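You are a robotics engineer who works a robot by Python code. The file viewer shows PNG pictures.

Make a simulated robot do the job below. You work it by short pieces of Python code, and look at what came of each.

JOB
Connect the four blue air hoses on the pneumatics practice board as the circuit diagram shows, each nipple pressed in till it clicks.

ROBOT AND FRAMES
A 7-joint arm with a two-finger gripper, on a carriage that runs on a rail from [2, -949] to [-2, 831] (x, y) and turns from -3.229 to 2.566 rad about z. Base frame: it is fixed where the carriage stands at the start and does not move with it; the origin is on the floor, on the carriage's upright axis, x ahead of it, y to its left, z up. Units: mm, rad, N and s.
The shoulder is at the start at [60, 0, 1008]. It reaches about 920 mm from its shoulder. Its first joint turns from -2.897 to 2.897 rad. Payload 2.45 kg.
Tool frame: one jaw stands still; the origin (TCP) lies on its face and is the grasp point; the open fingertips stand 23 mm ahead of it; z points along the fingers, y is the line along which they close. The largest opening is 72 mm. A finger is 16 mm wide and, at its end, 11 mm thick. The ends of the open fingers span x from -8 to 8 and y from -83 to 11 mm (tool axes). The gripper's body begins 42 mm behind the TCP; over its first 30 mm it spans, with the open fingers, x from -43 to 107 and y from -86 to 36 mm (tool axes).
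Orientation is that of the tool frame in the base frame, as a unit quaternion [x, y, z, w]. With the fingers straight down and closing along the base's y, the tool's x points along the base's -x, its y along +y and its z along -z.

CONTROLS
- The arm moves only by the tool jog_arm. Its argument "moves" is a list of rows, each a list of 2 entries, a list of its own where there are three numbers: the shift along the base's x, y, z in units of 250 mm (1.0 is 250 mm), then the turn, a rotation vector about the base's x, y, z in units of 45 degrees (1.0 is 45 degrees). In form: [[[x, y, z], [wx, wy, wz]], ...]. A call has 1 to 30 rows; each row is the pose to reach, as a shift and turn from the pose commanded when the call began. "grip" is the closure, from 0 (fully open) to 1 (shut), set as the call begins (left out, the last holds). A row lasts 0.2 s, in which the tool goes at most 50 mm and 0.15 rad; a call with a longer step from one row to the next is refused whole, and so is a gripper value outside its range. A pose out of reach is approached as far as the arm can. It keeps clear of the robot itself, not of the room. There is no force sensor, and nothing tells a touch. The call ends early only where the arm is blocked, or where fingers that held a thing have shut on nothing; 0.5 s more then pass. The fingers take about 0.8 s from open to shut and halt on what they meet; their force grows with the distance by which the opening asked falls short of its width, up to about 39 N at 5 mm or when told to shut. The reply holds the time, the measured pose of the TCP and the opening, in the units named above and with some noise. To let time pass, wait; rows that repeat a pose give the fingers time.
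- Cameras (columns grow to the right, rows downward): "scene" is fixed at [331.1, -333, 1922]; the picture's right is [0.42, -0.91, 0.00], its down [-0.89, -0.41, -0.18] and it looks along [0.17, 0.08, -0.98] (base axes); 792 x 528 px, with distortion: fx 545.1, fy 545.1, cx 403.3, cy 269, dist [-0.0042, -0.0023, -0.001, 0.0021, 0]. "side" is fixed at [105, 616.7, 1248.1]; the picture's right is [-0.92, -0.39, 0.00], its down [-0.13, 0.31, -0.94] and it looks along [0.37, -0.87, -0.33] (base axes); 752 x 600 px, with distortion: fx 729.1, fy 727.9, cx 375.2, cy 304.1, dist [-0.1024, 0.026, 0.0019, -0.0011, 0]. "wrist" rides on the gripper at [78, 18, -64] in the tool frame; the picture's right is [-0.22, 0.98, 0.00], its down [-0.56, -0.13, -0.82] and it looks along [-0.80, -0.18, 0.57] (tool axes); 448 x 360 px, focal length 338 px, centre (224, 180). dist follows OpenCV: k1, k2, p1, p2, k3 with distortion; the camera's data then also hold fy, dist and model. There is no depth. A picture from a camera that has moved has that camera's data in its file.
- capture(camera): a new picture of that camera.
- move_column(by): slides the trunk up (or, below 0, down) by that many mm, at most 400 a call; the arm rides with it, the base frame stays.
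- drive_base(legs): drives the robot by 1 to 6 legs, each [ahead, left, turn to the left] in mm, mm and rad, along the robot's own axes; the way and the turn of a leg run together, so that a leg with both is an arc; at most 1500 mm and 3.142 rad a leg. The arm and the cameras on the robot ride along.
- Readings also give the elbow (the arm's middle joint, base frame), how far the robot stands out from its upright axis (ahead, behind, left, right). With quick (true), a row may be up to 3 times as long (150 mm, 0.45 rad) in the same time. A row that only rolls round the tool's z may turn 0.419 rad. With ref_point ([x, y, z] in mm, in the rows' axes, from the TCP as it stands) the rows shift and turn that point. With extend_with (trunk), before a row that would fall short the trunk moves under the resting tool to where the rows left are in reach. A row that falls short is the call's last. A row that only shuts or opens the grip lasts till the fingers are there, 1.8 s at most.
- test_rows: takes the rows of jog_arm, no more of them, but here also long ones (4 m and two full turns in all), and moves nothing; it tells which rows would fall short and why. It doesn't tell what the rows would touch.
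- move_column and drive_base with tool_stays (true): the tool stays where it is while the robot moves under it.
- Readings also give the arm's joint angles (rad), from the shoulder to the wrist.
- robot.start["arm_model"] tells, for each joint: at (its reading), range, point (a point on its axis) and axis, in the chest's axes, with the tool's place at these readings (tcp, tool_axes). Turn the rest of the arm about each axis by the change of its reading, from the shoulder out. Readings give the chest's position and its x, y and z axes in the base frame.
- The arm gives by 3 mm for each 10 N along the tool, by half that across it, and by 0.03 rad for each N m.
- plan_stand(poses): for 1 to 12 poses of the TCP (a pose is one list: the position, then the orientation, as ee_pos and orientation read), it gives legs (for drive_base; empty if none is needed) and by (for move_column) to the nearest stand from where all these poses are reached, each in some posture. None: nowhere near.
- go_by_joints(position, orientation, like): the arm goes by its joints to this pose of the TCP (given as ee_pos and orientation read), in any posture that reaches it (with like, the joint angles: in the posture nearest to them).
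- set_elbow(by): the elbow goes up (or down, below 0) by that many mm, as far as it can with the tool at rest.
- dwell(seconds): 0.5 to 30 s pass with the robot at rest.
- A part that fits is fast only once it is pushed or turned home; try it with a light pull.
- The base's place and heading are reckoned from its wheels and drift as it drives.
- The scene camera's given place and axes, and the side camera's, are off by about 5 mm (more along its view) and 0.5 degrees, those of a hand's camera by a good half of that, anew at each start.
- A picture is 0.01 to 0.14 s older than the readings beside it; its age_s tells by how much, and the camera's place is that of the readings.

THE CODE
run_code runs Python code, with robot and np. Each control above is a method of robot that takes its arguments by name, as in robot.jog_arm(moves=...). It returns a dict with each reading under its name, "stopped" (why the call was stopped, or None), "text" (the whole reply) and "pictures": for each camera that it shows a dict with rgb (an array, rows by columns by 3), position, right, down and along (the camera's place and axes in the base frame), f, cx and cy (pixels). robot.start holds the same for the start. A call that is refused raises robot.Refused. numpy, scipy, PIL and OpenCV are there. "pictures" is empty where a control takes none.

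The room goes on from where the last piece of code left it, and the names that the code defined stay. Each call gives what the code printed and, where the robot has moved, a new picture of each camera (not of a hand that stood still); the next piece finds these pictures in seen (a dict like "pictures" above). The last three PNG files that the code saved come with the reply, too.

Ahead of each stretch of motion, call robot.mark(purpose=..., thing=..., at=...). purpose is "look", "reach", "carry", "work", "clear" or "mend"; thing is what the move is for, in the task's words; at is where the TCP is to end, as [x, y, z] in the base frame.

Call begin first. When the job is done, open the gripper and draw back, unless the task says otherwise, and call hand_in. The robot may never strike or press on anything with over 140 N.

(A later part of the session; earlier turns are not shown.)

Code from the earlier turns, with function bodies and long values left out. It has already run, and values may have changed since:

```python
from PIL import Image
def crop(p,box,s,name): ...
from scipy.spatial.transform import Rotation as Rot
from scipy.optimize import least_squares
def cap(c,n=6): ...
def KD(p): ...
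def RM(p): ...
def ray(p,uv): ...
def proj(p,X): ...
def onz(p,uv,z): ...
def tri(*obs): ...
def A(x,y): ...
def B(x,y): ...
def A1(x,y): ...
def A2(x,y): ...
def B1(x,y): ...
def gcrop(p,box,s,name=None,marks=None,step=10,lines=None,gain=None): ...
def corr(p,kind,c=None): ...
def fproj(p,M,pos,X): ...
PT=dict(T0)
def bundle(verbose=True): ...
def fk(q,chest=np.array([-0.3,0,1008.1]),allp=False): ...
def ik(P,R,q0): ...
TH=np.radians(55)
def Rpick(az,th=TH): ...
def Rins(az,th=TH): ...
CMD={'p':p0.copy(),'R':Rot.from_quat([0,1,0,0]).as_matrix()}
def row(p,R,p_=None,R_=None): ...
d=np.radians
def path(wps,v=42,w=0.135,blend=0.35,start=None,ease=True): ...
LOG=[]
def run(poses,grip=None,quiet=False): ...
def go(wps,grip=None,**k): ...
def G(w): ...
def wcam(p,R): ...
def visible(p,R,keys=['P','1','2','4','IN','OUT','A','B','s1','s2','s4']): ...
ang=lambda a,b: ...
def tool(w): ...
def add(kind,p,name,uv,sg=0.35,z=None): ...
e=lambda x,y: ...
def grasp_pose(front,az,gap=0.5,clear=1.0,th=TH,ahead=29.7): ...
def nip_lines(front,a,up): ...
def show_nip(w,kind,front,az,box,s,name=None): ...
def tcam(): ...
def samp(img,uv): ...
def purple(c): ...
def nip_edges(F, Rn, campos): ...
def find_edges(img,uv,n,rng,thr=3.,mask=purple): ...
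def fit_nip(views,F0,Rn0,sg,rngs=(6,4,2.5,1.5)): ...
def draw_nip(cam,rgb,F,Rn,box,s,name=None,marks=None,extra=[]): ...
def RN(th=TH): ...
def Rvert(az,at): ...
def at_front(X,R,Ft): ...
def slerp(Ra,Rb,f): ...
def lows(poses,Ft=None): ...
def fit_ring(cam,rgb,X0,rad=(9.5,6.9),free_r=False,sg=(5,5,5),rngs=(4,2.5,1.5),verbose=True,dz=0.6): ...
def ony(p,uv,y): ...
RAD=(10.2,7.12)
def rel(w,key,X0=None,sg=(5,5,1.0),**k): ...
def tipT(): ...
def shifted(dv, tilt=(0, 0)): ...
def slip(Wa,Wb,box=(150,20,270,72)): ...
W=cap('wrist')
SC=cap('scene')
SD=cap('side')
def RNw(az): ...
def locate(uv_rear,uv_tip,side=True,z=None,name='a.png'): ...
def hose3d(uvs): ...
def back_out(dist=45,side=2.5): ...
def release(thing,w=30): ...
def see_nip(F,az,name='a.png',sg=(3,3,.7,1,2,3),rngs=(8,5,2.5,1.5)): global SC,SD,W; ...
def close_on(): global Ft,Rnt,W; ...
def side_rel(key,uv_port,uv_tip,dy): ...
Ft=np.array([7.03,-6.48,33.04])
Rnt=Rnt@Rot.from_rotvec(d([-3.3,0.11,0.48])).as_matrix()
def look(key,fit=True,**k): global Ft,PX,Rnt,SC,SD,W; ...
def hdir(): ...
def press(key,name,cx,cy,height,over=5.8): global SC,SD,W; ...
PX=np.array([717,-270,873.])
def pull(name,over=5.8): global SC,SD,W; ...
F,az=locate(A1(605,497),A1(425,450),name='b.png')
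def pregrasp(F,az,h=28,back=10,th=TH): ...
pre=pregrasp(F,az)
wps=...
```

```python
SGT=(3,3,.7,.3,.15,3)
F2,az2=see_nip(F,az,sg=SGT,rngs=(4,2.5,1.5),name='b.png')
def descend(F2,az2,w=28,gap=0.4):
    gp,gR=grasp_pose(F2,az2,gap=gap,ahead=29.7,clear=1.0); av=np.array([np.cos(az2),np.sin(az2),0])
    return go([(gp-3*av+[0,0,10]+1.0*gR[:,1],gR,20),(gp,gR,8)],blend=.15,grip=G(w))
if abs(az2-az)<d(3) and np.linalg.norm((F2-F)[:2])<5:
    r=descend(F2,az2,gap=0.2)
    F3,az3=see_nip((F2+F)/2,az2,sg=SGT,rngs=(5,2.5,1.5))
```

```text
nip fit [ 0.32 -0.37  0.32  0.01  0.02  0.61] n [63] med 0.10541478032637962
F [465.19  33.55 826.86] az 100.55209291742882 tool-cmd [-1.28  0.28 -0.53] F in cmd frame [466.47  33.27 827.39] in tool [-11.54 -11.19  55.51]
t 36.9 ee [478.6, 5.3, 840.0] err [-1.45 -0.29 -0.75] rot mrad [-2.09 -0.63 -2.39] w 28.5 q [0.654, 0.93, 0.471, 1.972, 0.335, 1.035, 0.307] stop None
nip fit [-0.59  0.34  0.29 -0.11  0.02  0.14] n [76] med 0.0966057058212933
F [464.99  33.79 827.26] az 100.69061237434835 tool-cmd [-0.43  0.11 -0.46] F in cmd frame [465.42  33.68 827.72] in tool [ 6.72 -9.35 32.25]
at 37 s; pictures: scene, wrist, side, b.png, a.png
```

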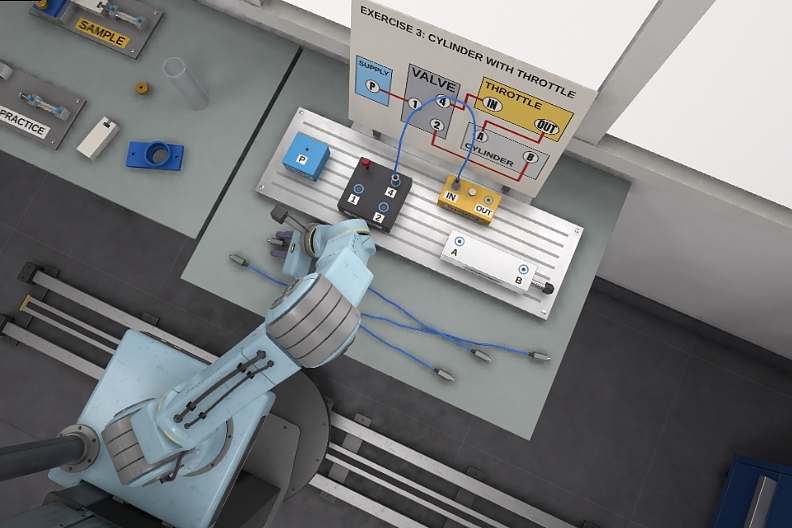

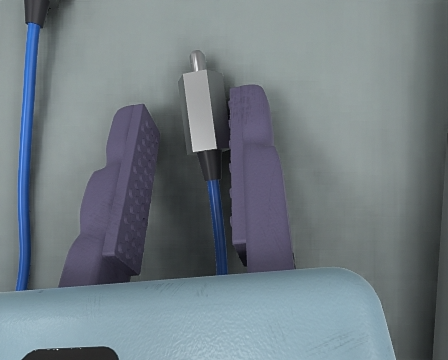

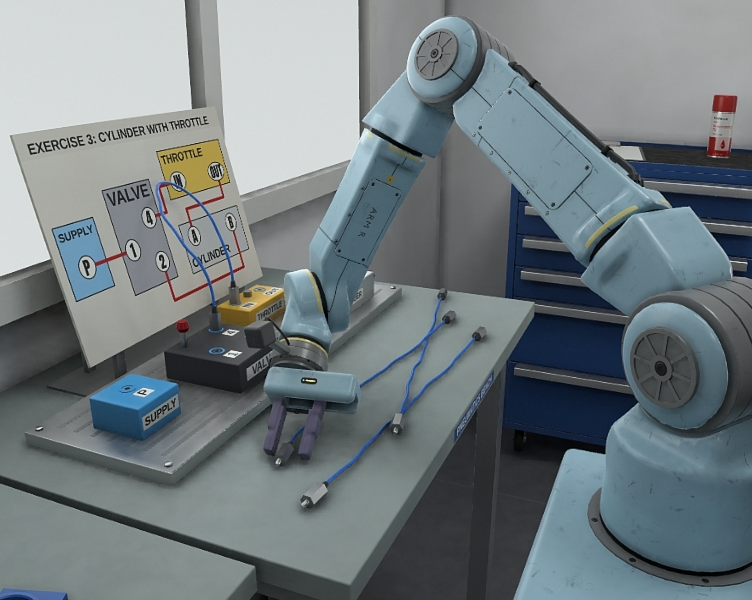

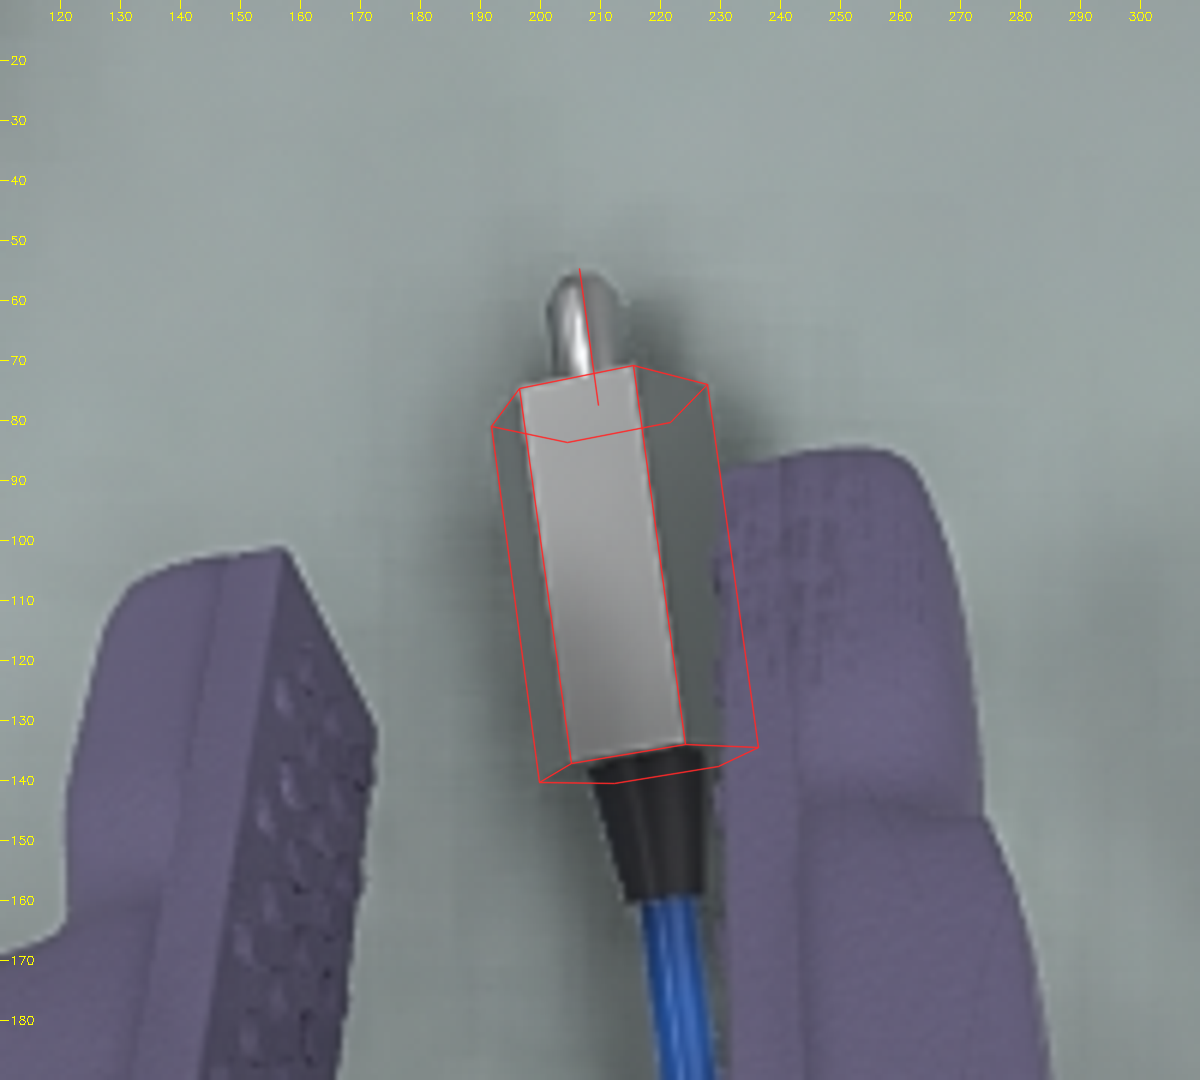

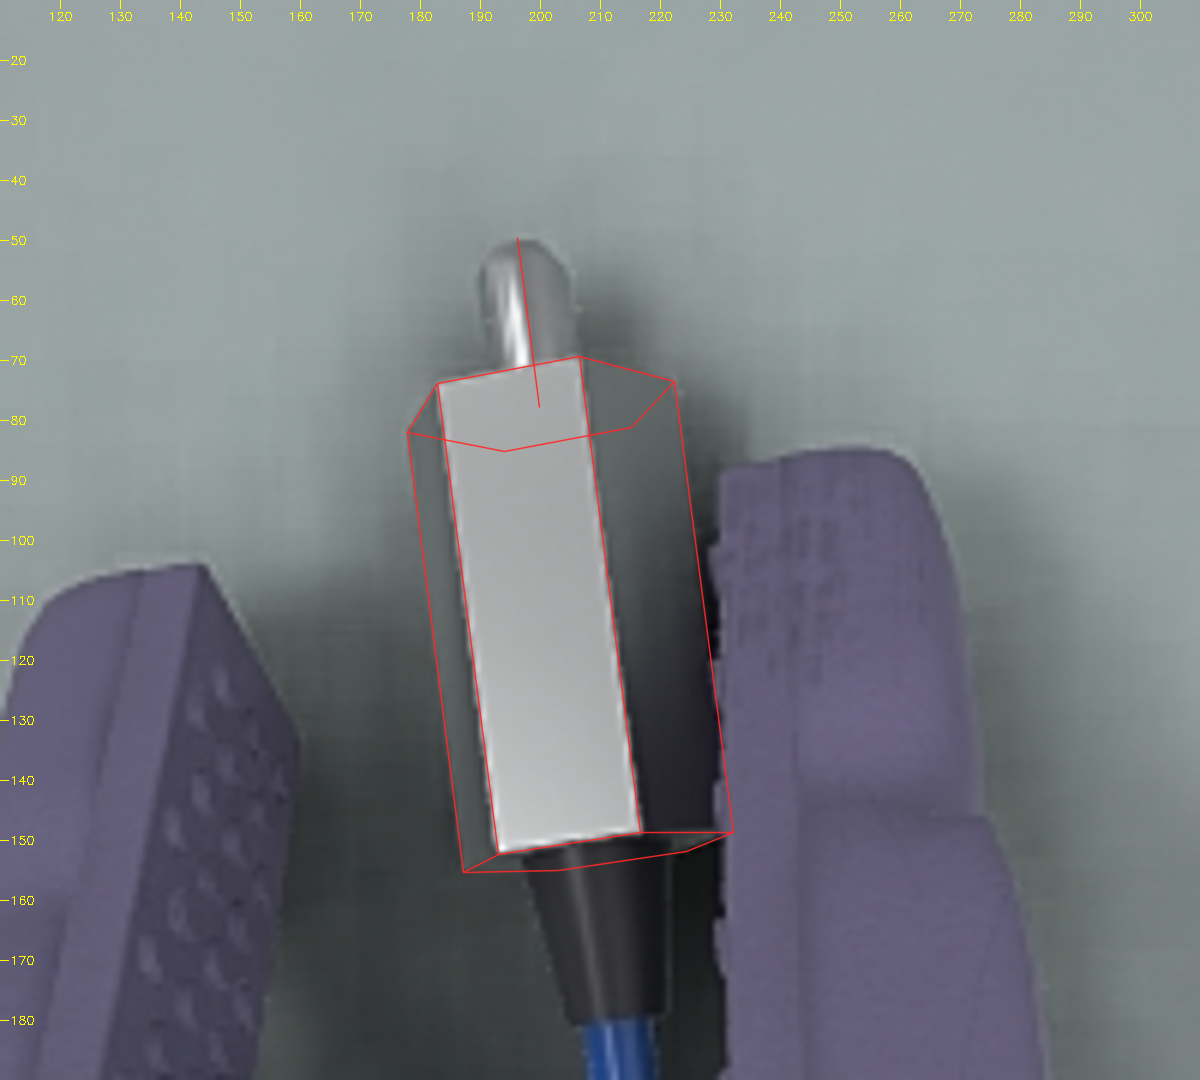

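```python
def close_on():
    global Ft,Rnt,W
    r=run([(CMD['p'],CMD['R'])],grip=1.0); W=cap('wrist')
    Ft,Rnt=fit_nip([(tcam(),W['rgb'])],np.array([6.5,-6.35,32.4]),RN(),[1,3,.7,.4,1.5,1],rngs=(4,2.5,1.5)); print('Ft',Ft,Rnt[:,1])
    draw_nip(tcam(),W['rgb'],Ft,Rnt,(160,40,260,190),5,'c.png')
    return 13<r['grip_width']<16.5 and np.linalg.norm(Ft-[6.5,-6.35,32.4])<2.5 and ang(Rnt,RN())<d(6)
ok=close_on()
Ri=Rvert(0,Rnt[:,1]); Fw=CMD['p']+CMD['R']@Ft; Rg=CMD['R']
OFF=np.array([-2.2,1.4,0.8])
wps=[at_front(Fw+[8,-4,32],Rg,Ft)+(25,),at_front([555,25,915],slerp(Rg,Ri,.55),Ft),at_front([622,36,912],slerp(Rg,Ri,.95),Ft),at_front(PT['P']+OFF+[-8,0,17],Ri,Ft)+(15,)]
if ok:
    robot.mark(purpose='carry',thing='second hose nipple to supply port P',at=at_front(PT['P'],Ri,Ft)[0].tolist())
    r=go(wps)
    dv=look('P',X0=PT['P']+OFF,sg=(.01,.01,.01),rngs=(1,))
    gcrop(W,(170,15,250,75),16,'b.png',step=5)
```

```text
t 37.7 ee [478.5, 5.3, 840.0] err [-1.55 -0.29 -0.75] rot mrad [-2.09 -0.63 -2.39] w 14.5 q [0.654, 0.93, 0.471, 1.972, 0.335, 1.035, 0.307] stop None
nip fit [-0.3  -0.16  0.19 -0.06 -0.12  0.89] n [49] med 0.12589957595847298
Ft [ 6.56 -6.65 32.16] [ 0.57 -0.02  0.82]
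t 42.0 ee [640.4, 44.9, 923.7] err [ 1.28 -1.35 -0.82] rot mrad [-2.12  0.5   4.21] w 14.5 q [-0.152, 0.611, -0.082, 1.934, -0.347, -0.01, 0.454] stop None
nip fit [-0.01  0.04 -0.05  0.02  0.86 -0.44] n [39] med 0.0838888141384245
Ft [ 6.54 -6.65 32.22] [ 0.57 -0.01  0.82]
ring [ 0.   -0.    0.05 10.2   7.12] [22, 26] med 1.03
port [660.17  40.07 877.35] tip [653.25  38.91 884.47] port-tip [ 6.92  1.16 -7.12] axis [-0.09  0.32]
at 42 s; pictures: scene, wrist, side, c.png, a.png, b.png
```

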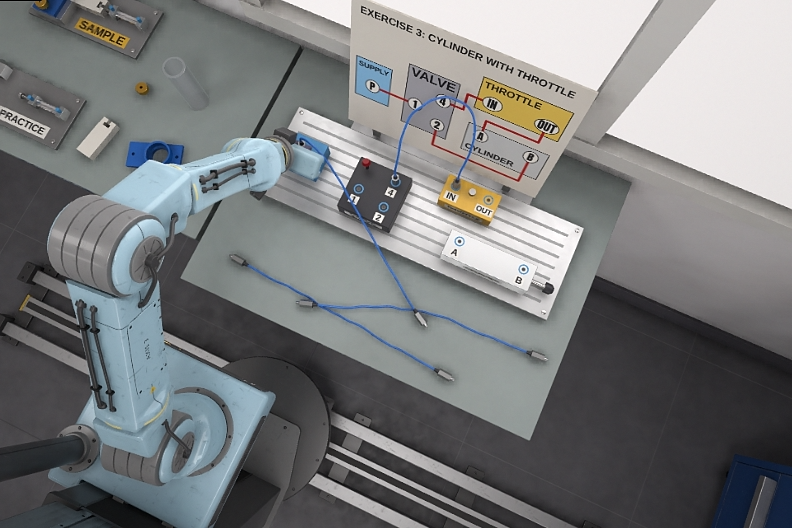

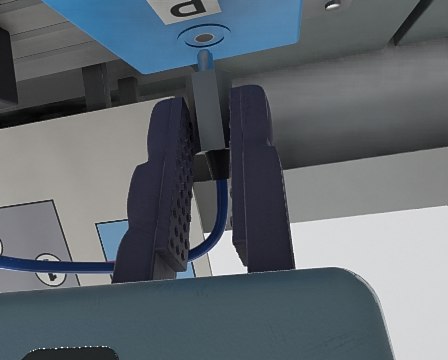

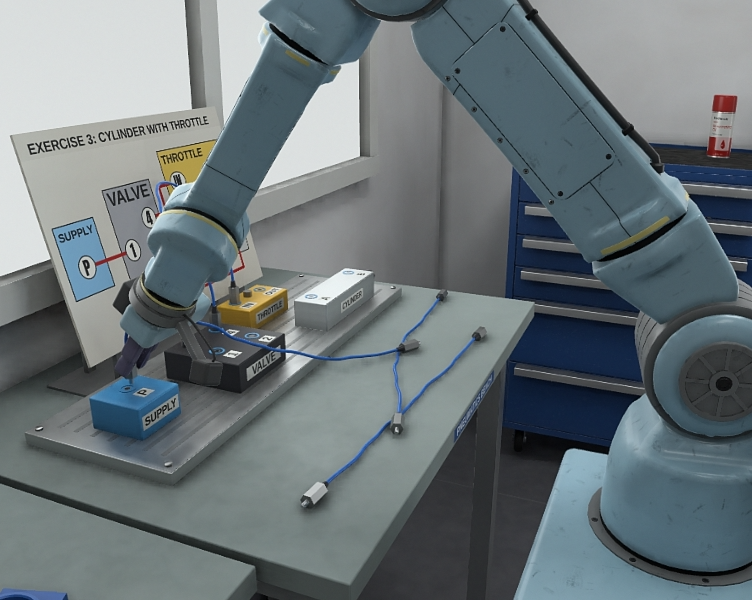

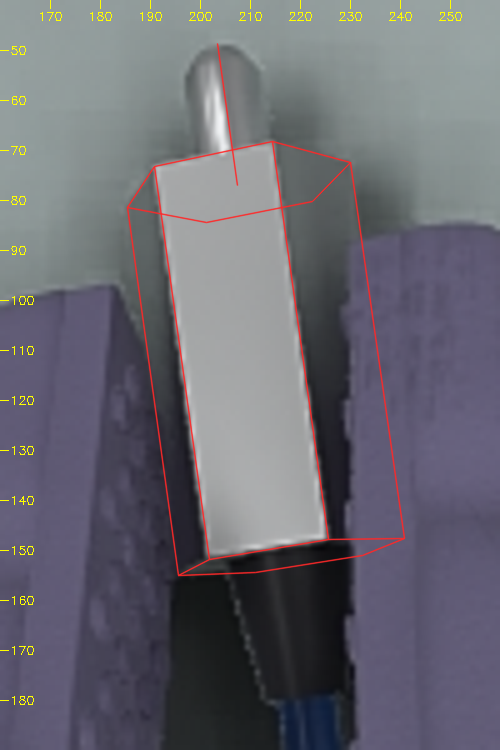

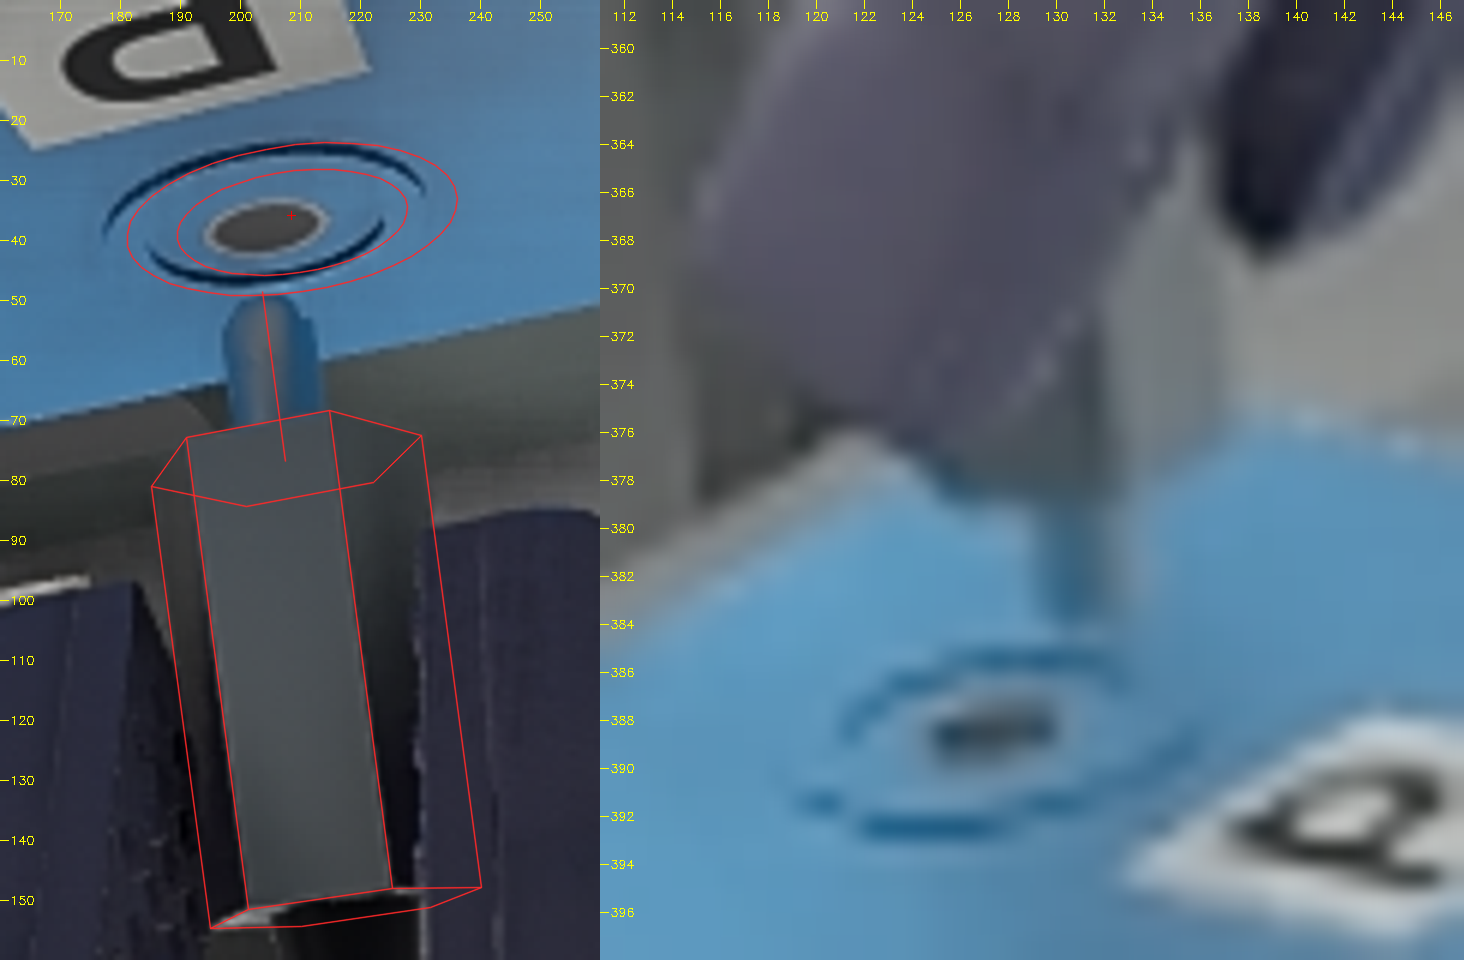

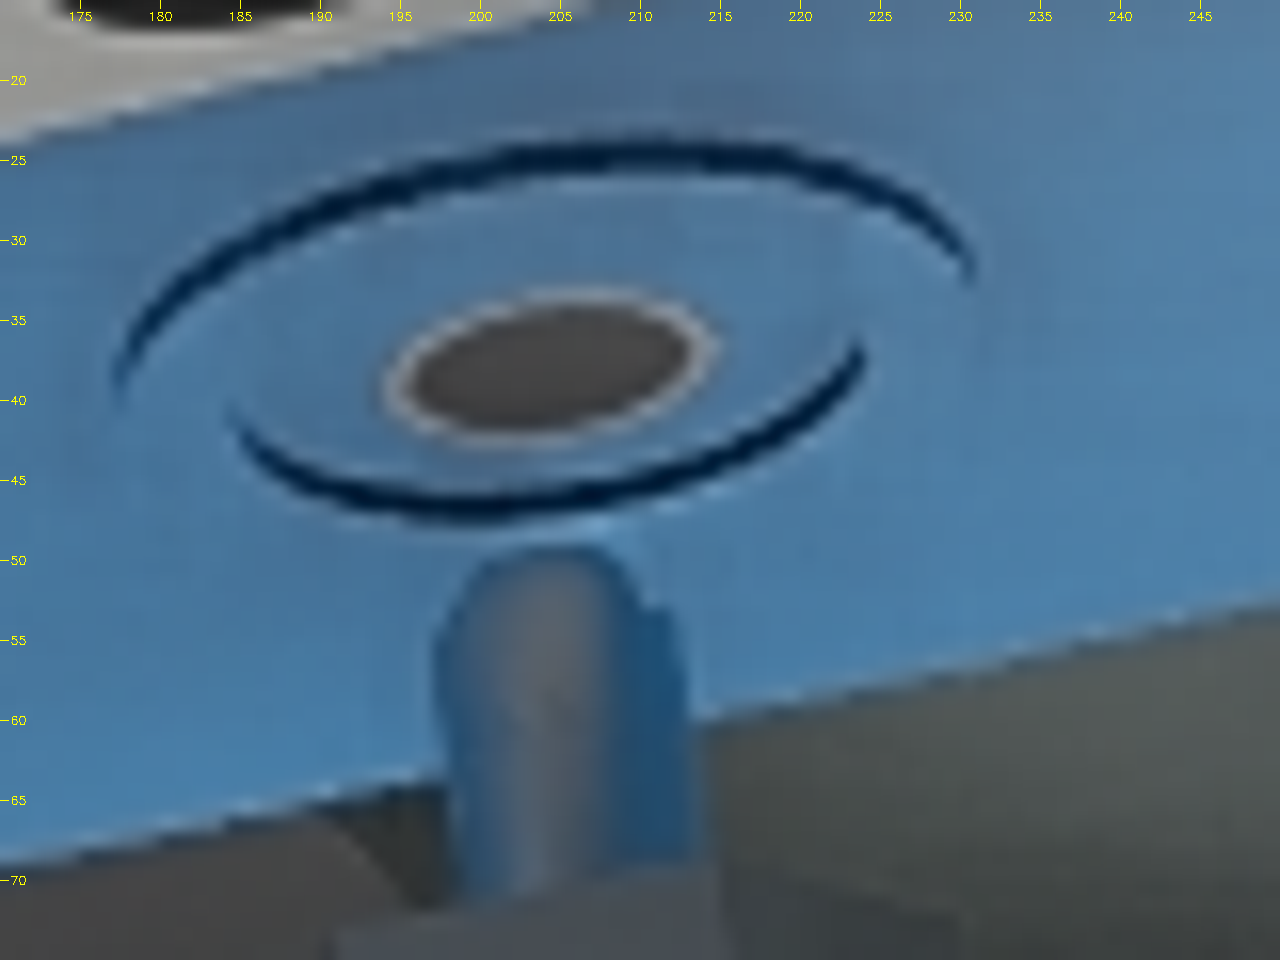

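```python
def both(key,uv_w,uv_port,uv_tip):
    p,R=tool(W); tip=p+R@tipT(); cw=corr(W,'wrist'); cs=corr(SD,'side')
    f=lambda v:np.r_[(proj(cw,tip+v)[0]-uv_w)/.5,(proj(cs,PT[key])[0]-proj(cs,PT[key]-v)[0]-np.subtract(uv_port,uv_tip))/[.25,.7]]
    s=least_squares(f,np.zeros(3)); print('both',s.x,s.fun); return s.x
v=both('P',(204.4,37.6),(127.4,388.5),(131.8,384.4))
r=go([shifted([v[0]+.2,v[1]-.1,v[2]+3],(0,.3))],v=6)
dv=look('P',X0=PT['P']+OFF+[0,-1.5,0],sg=(.01,.01,.01),rngs=(1,))
gcrop(W,(170,15,250,75),16,'b.png',step=5)
```

```text
both [ 8.22 -0.68 -7.38] [-0.    0.05  0.02  0.24]
t 42.9 ee [647.8, 45.7, 920.6] err [0.26 0.02 0.49] rot mrad [3.71 0.53 2.31] w 14.5 q [-0.143, 0.63, -0.073, 1.906, -0.349, -0.002, 0.45] stop None
nip fit [-0.    0.03 -0.12  0.03  0.08 -0.15] n [49] med 0.11433406418922865
Ft [ 6.46 -6.66 32.32] [ 0.57 -0.01  0.82]
ring [ 0.01 -0.    0.14 10.2   7.12] [21, 23] med 0.8
port [660.17  38.57 877.44] tip [661.19  40.54 880.3 ] port-tip [-1.02 -1.98 -2.85] axis [-0.18  0.49]
at 43 s; pictures: scene, wrist, side, a.png, b.png
```

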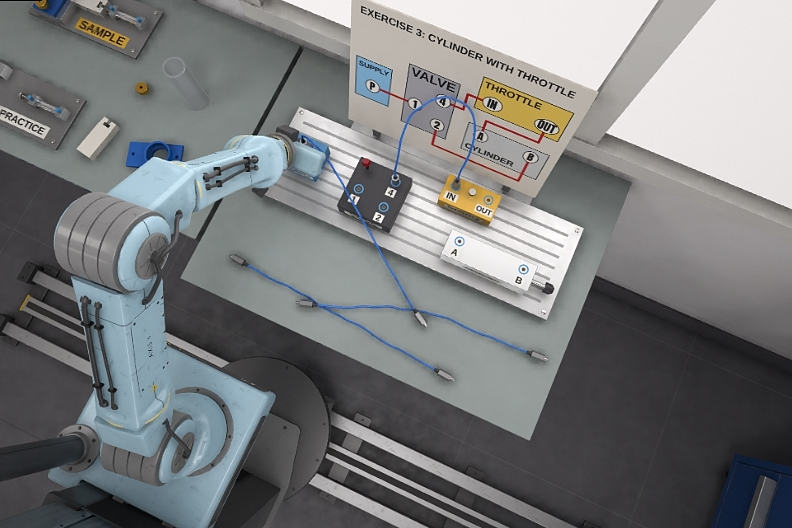

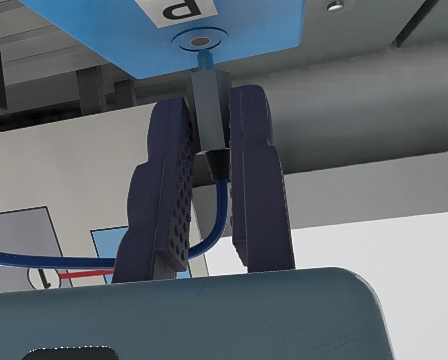

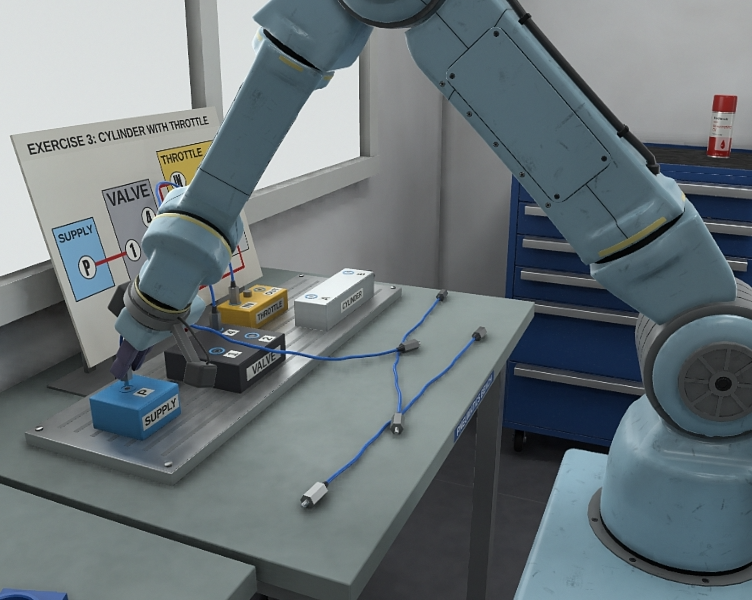

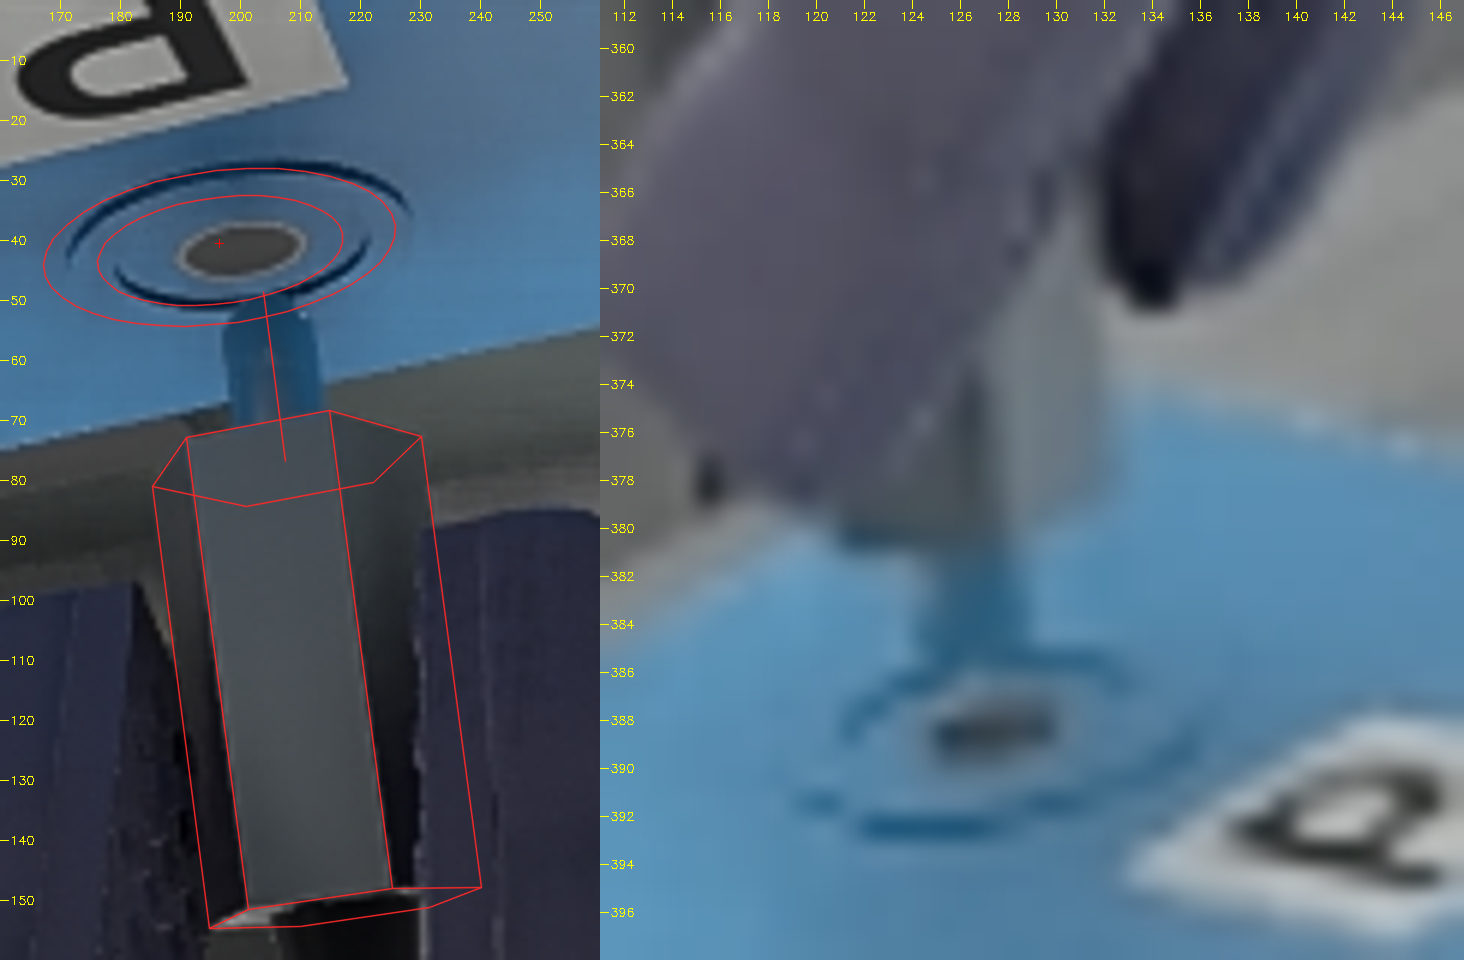

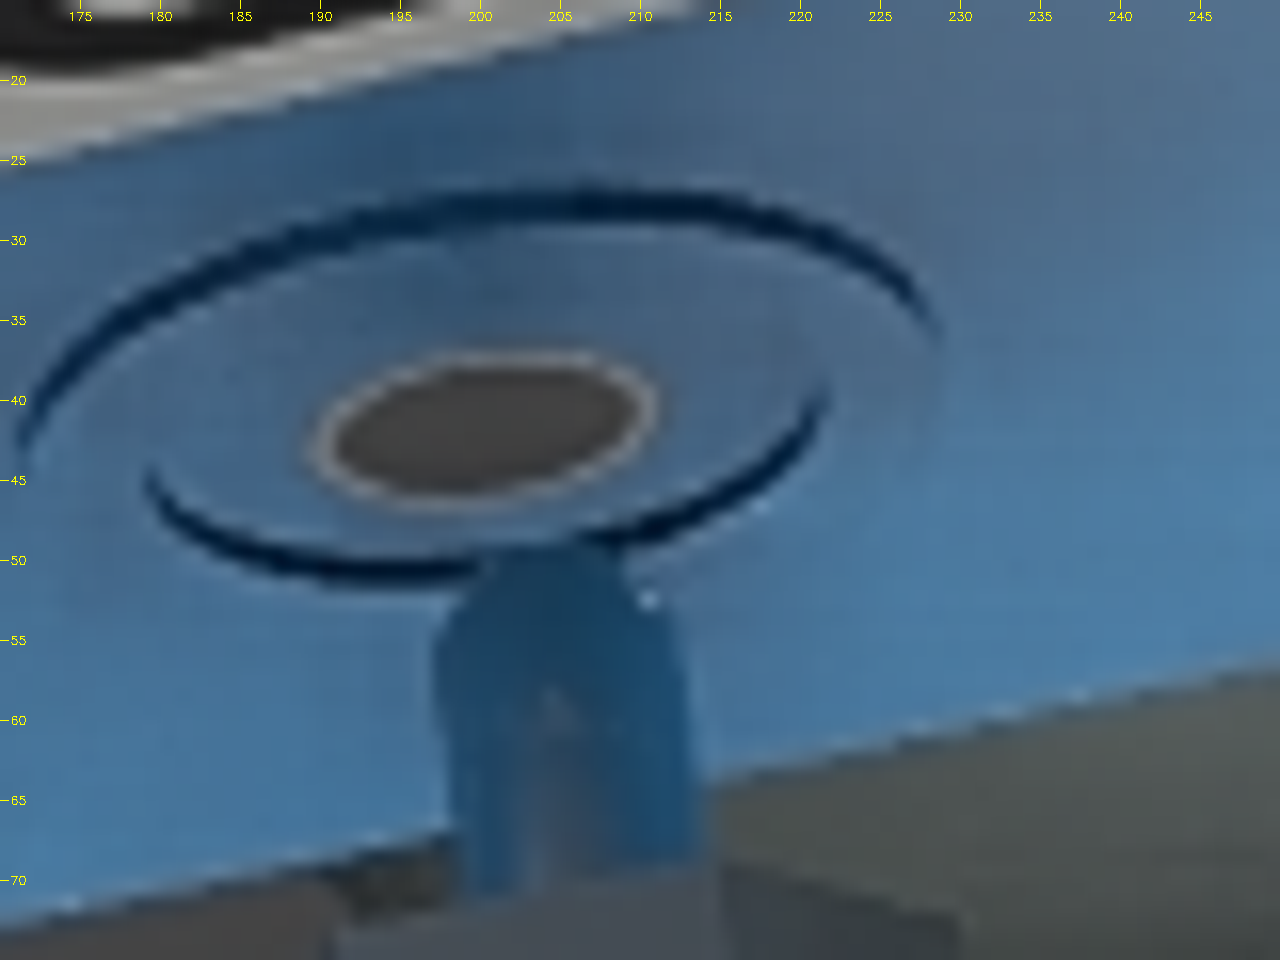

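```python
v=both('P',(200.3,41.6),(127.4,388.5),(126.8,386.5))
def press(key,name,cx,cy,height,over=5.8):
    global W,SC,SD
    h=hdir(); c0=np.array([cx,cy,0.]); Z=np.array([0,0,1.]); z0=(tool(W)[0][2]+LOG[-1][2]['ee_pos'][2])/2
    a=shifted(c0-Z*max(height-1,.5)); b=shifted(c0-Z*(height+6)); c=shifted(c0+h*1.2-Z*(height+10+over))
    robot.mark(purpose='work',thing='press the nipple into '+name,at=c[0].tolist())
    r=go([a+(2.5,),b+(4,),c+(3.3,)],blend=.1,ease=False)
    W=cap('wrist'); z1=(tool(W)[0][2]+r['ee_pos'][2])/2; dep=z0-z1-height; print('depth',dep)
    gcrop(W,(160,20,260,110),7,'a.png',gain=.7)
    return dep>8.4 and not r['stopped']
if press('P','supply port P',v[0],v[1]-.1,-v[2]): pull('supply port P')
gcrop(SC,(380,280,460,345),14,'b.png',step=5); gcrop(SD,(370,320,440,375),16,'c.png',step=5)
```

```text
both [ 0.38 -0.96 -2.82] [ 0.   -0.06 -0.02 -0.28]
t 44.4 ee [647.6, 44.5, 905.7] err [-1.52 -0.11  4.22] rot mrad [ 3.71 -5.8   2.27] w 14.5 q [-0.159, 0.658, -0.098, 1.913, -0.328, -0.049, 0.461] stop None
depth 11.496482852782602
t 45.2 ee [647.9, 44.5, 905.9] err [-0.02 -0.12 -3.98] rot mrad [5.63 4.34 2.93] w 14.5 q [-0.148, 0.654, -0.084, 1.911, -0.335, -0.033, 0.456] stop None
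shift of block, of nipple in the hand picture (mm): [(array([-0.06, -0.33]), 0.99), (array([-0.02,  0.01]), 1.0)]
at 45 s; pictures: scene, wrist, side, a.png, b.png, c.png
```

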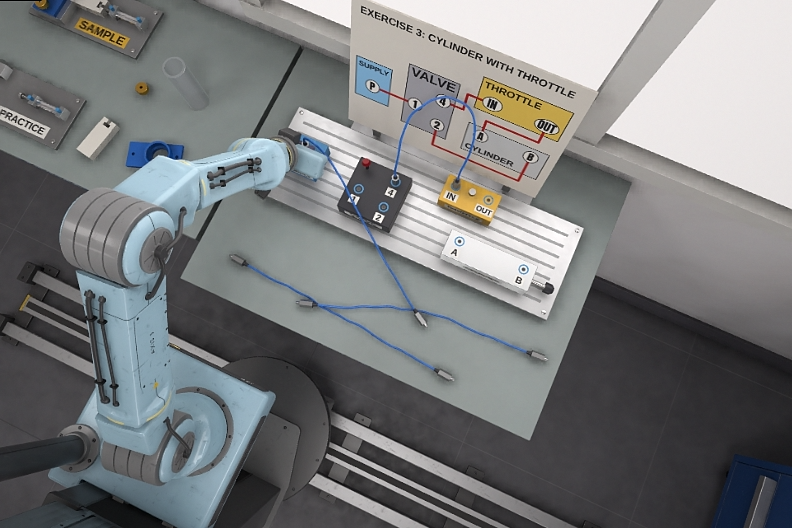

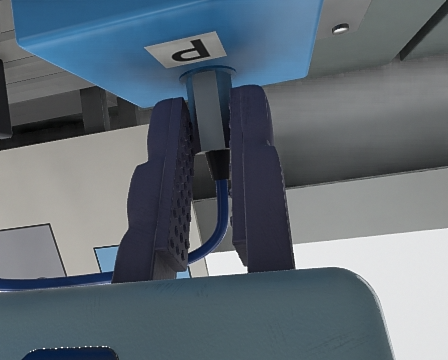

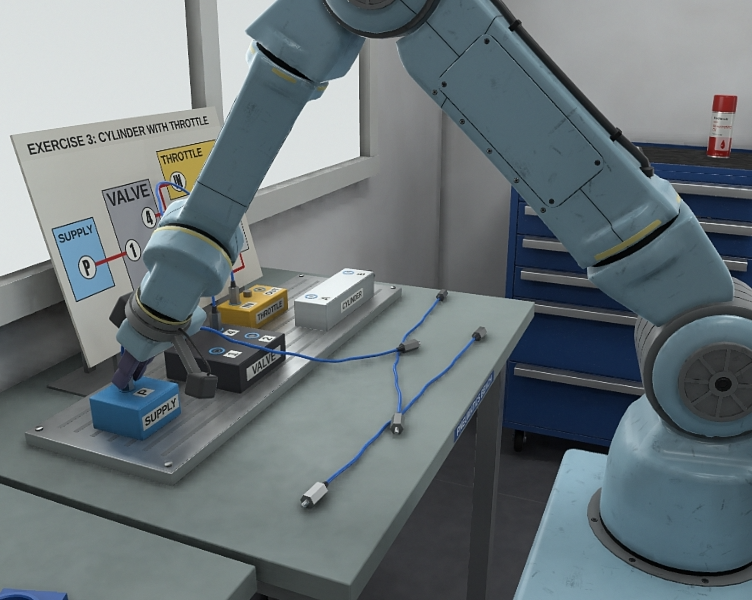

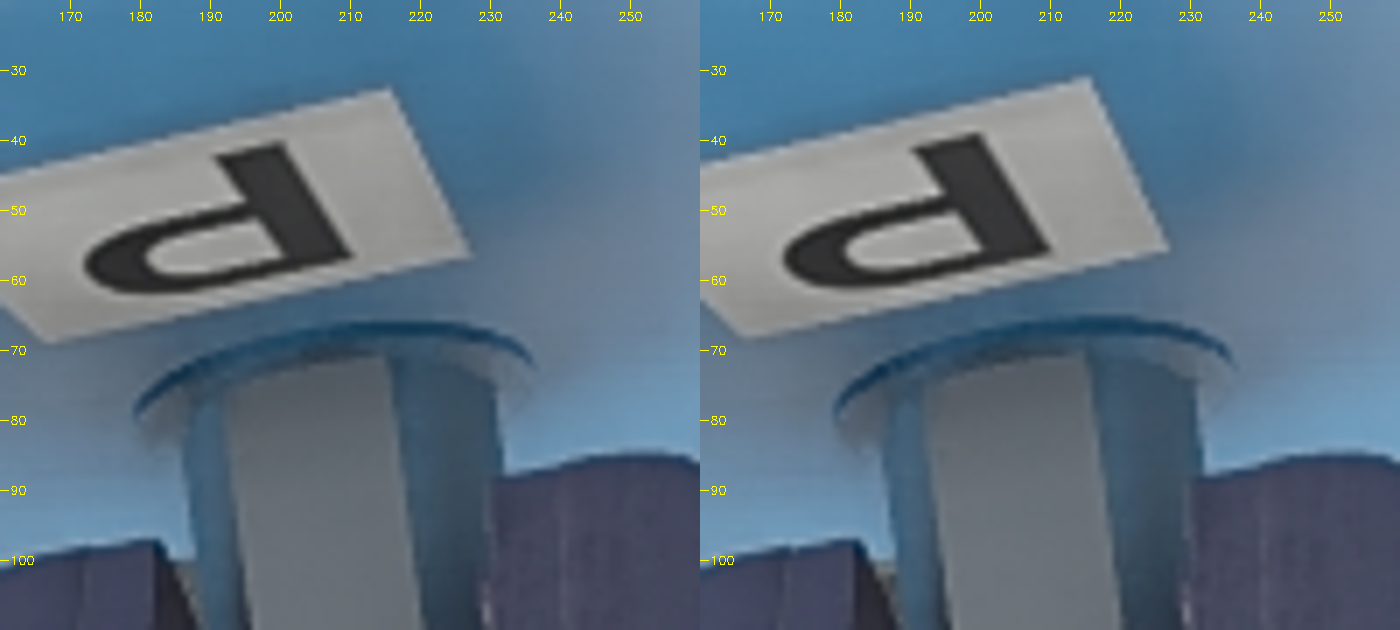

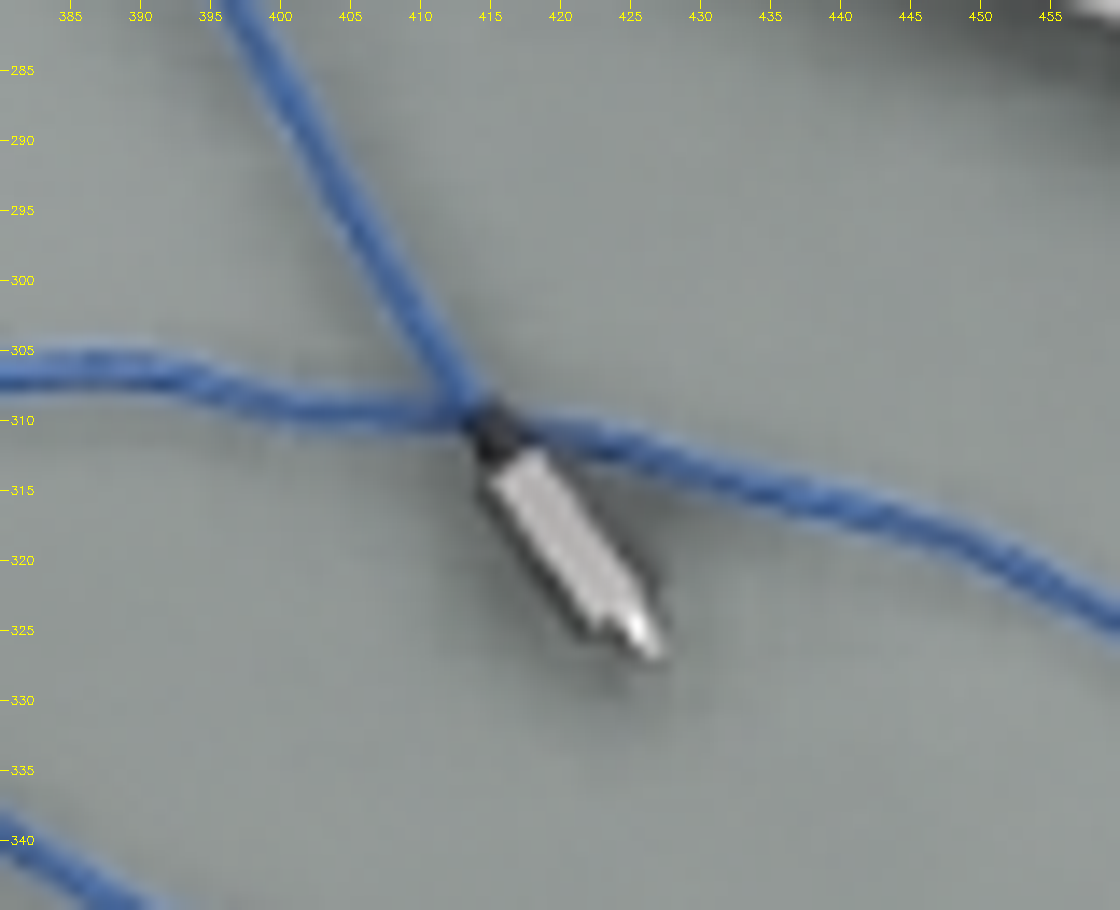

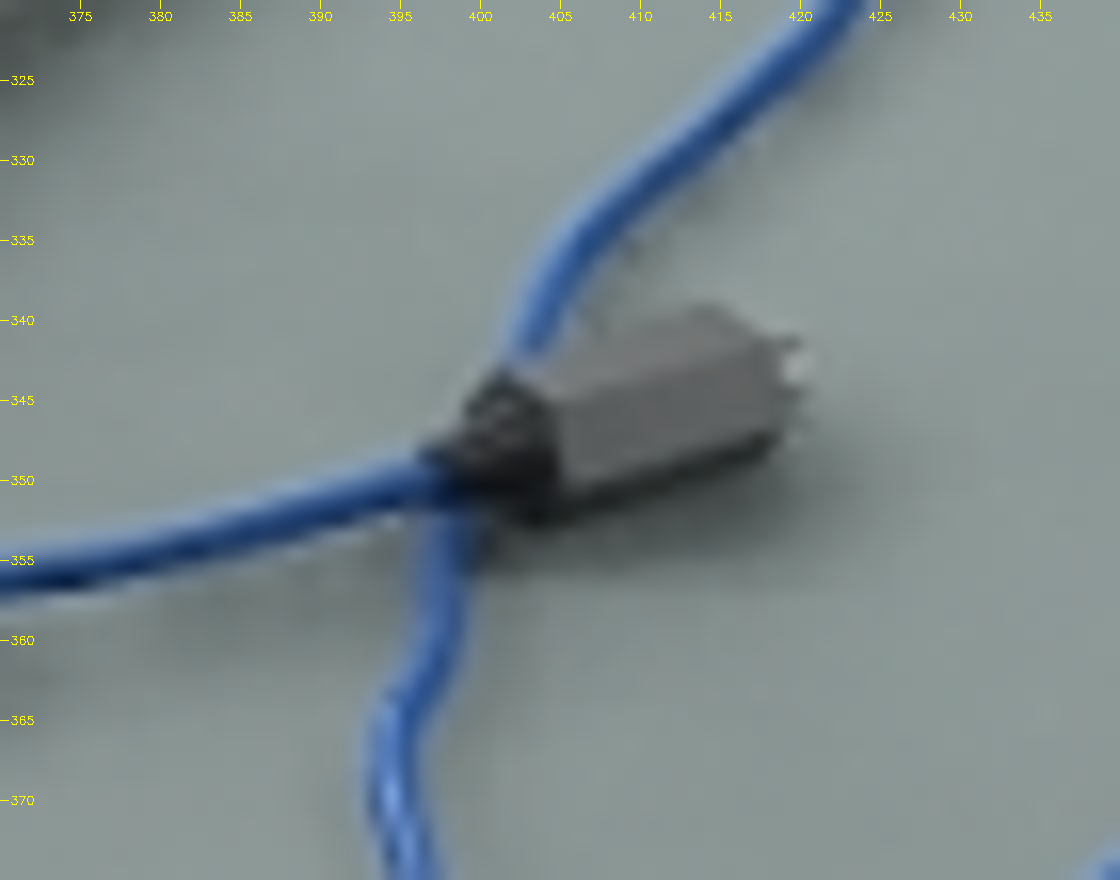

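```python
F,az=locate((413.8,309.2),(427.2,327))
Fx,Rx=fit_nip([(corr(SC,'scene'),SC['rgb']),(corr(SD,'side'),SD['rgb'])],F,RNw(az),[1,1,2,5,5,3],rngs=(1.5,1,1)); print(Fx,Rx)
hose3d([(315,146),(328,160),(340,183),(352,202),(365,226),(380,252),(397,281)])
pre=pregrasp(F,az,back=2); pre=(pre[0]-2*pre[1][:,1],pre[1])
wps=[back_out(55,2)+(25,),(np.array([560,-50,975.]),slerp(CMD['R'],pre[1],.25)),(pre[0]+[20,50,45],slerp(CMD['R'],pre[1],.88)),pre]
lows(path(wps)); print(robot.test_rows(moves=[row(*s) for s in path(wps)])['text'])
```

```text
len 45.071947973782805 [ 441.49 -327.6   827.  ] -118.67280115510991
nip fit [ 0.55  1.06 -0.    0.2   5.71 -1.26] n [68, 61] med 0.08103604933836335
[ 440.5  -328.26  827.  ] -119.9452604983601
nip fit [ 0.08  0.05 -0.02  0.19  6.27 -0.45] n [69, 65] med 0.07539982917338289
[ 440.41 -328.26  826.98] [[-0.86 -0.51 -0.09]
 [ 0.5  -0.86  0.06]
 [-0.11  0.    0.99]]
(315, 146) []
(328, 160) []
(340, 183) [[613, -66, 918]]
(352, 202) [[595, -98, 892]]
(365, 226) [[566, -139, 868]]
(380, 252) [[535, -186, 844]]
(397, 281) [[497, -241, 830]]
[640.  45. 922.] {'ftip': [646, 15, 898], 'body': [596, -41, 942], 'box': [647, 24, 986], 'cam': [538, 48, 914]}
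[625.  45. 942.] {'ftip': [632, 16, 918], 'body': [582, -41, 962], 'box': [633, 25, 1006], 'cam': [524, 48, 934]}
[611.  35. 956.] {'ftip': [616, 46, 933], 'body': [567, 70, 978], 'box': [620, 56, 1020], 'cam': [508, 68, 952]}
[594.   8. 963.] {'ftip': [597, 18, 938], 'body': [551, 43, 987], 'box': [609, 34, 1024], 'cam': [490, 36, 967]}
[578. -19. 969.] {'ftip': [577, -11, 943], 'body': [535, 14, 995], 'box': [597, 10, 1026], 'cam': [473, 2, 982]}
[562. -47. 973.] {'ftip': [559, -40, 947], 'body': [520, -14, 1002], 'box': [585, -12, 1026], 'cam': [458, -30, 996]}
[550. -70. 969.] {'ftip': [544, -66, 943], 'body': [510, -39, 1000], 'box': [576, -31, 1017], 'cam': [448, -58, 1001]}
[540. -93. 962.] {'ftip': [530, -90, 937], 'body': [500, -62, 995], 'box': [568, -49, 1005], 'cam': [440, -84, 1004]}
[ 529. -115.  955.] {'ftip': [531, -108, 929], 'body': [534, -64, 985], 'box': [558, -68, 992], 'cam': [434, -110, 1007]}
[ 518. -138.  948.] {'ftip': [518, -132, 922], 'body': [523, -84, 974], 'box': [548, -86, 979], 'cam': [429, -134, 1009]}
[ 508. -160.  940.] {'ftip': [504, -156, 914], 'body': [512, -105, 964], 'box': [538, -105, 966], 'cam': [425, -158, 1010]}
[ 497. -183.  933.] {'ftip': [490, -180, 908], 'body': [500, -126, 953], 'box': [526, -125, 953], 'cam': [422, -181, 1011]}
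[ 486. -205.  926.] {'ftip': [477, -205, 901], 'body': [488, -147, 942], 'box': [513, -145, 939], 'cam': [419, -203, 1011]}
[ 476. -228.  919.] {'ftip': [464, -229, 895], 'body': [475, -169, 932], 'box': [500, -165, 926], 'cam': [417, -224, 1011]}
[ 465. -252.  907.] {'ftip': [451, -256, 884], 'body': [462, -193, 916], 'box': [485, -188, 907], 'cam': [415, -246, 1003]}
[ 453. -281.  882.] {'ftip': [437, -287, 861], 'body': [447, -221, 888], 'box': [470, -216, 877], 'cam': [413, -272, 982]}
[ 447. -296.  869.] {'ftip': [431, -302, 849], 'body': [440, -236, 873], 'box': [496, -250, 861], 'cam': [454, -277, 970]}
every row is in reach
at 45 s; pictures: scene, wrist, side, a.png
```

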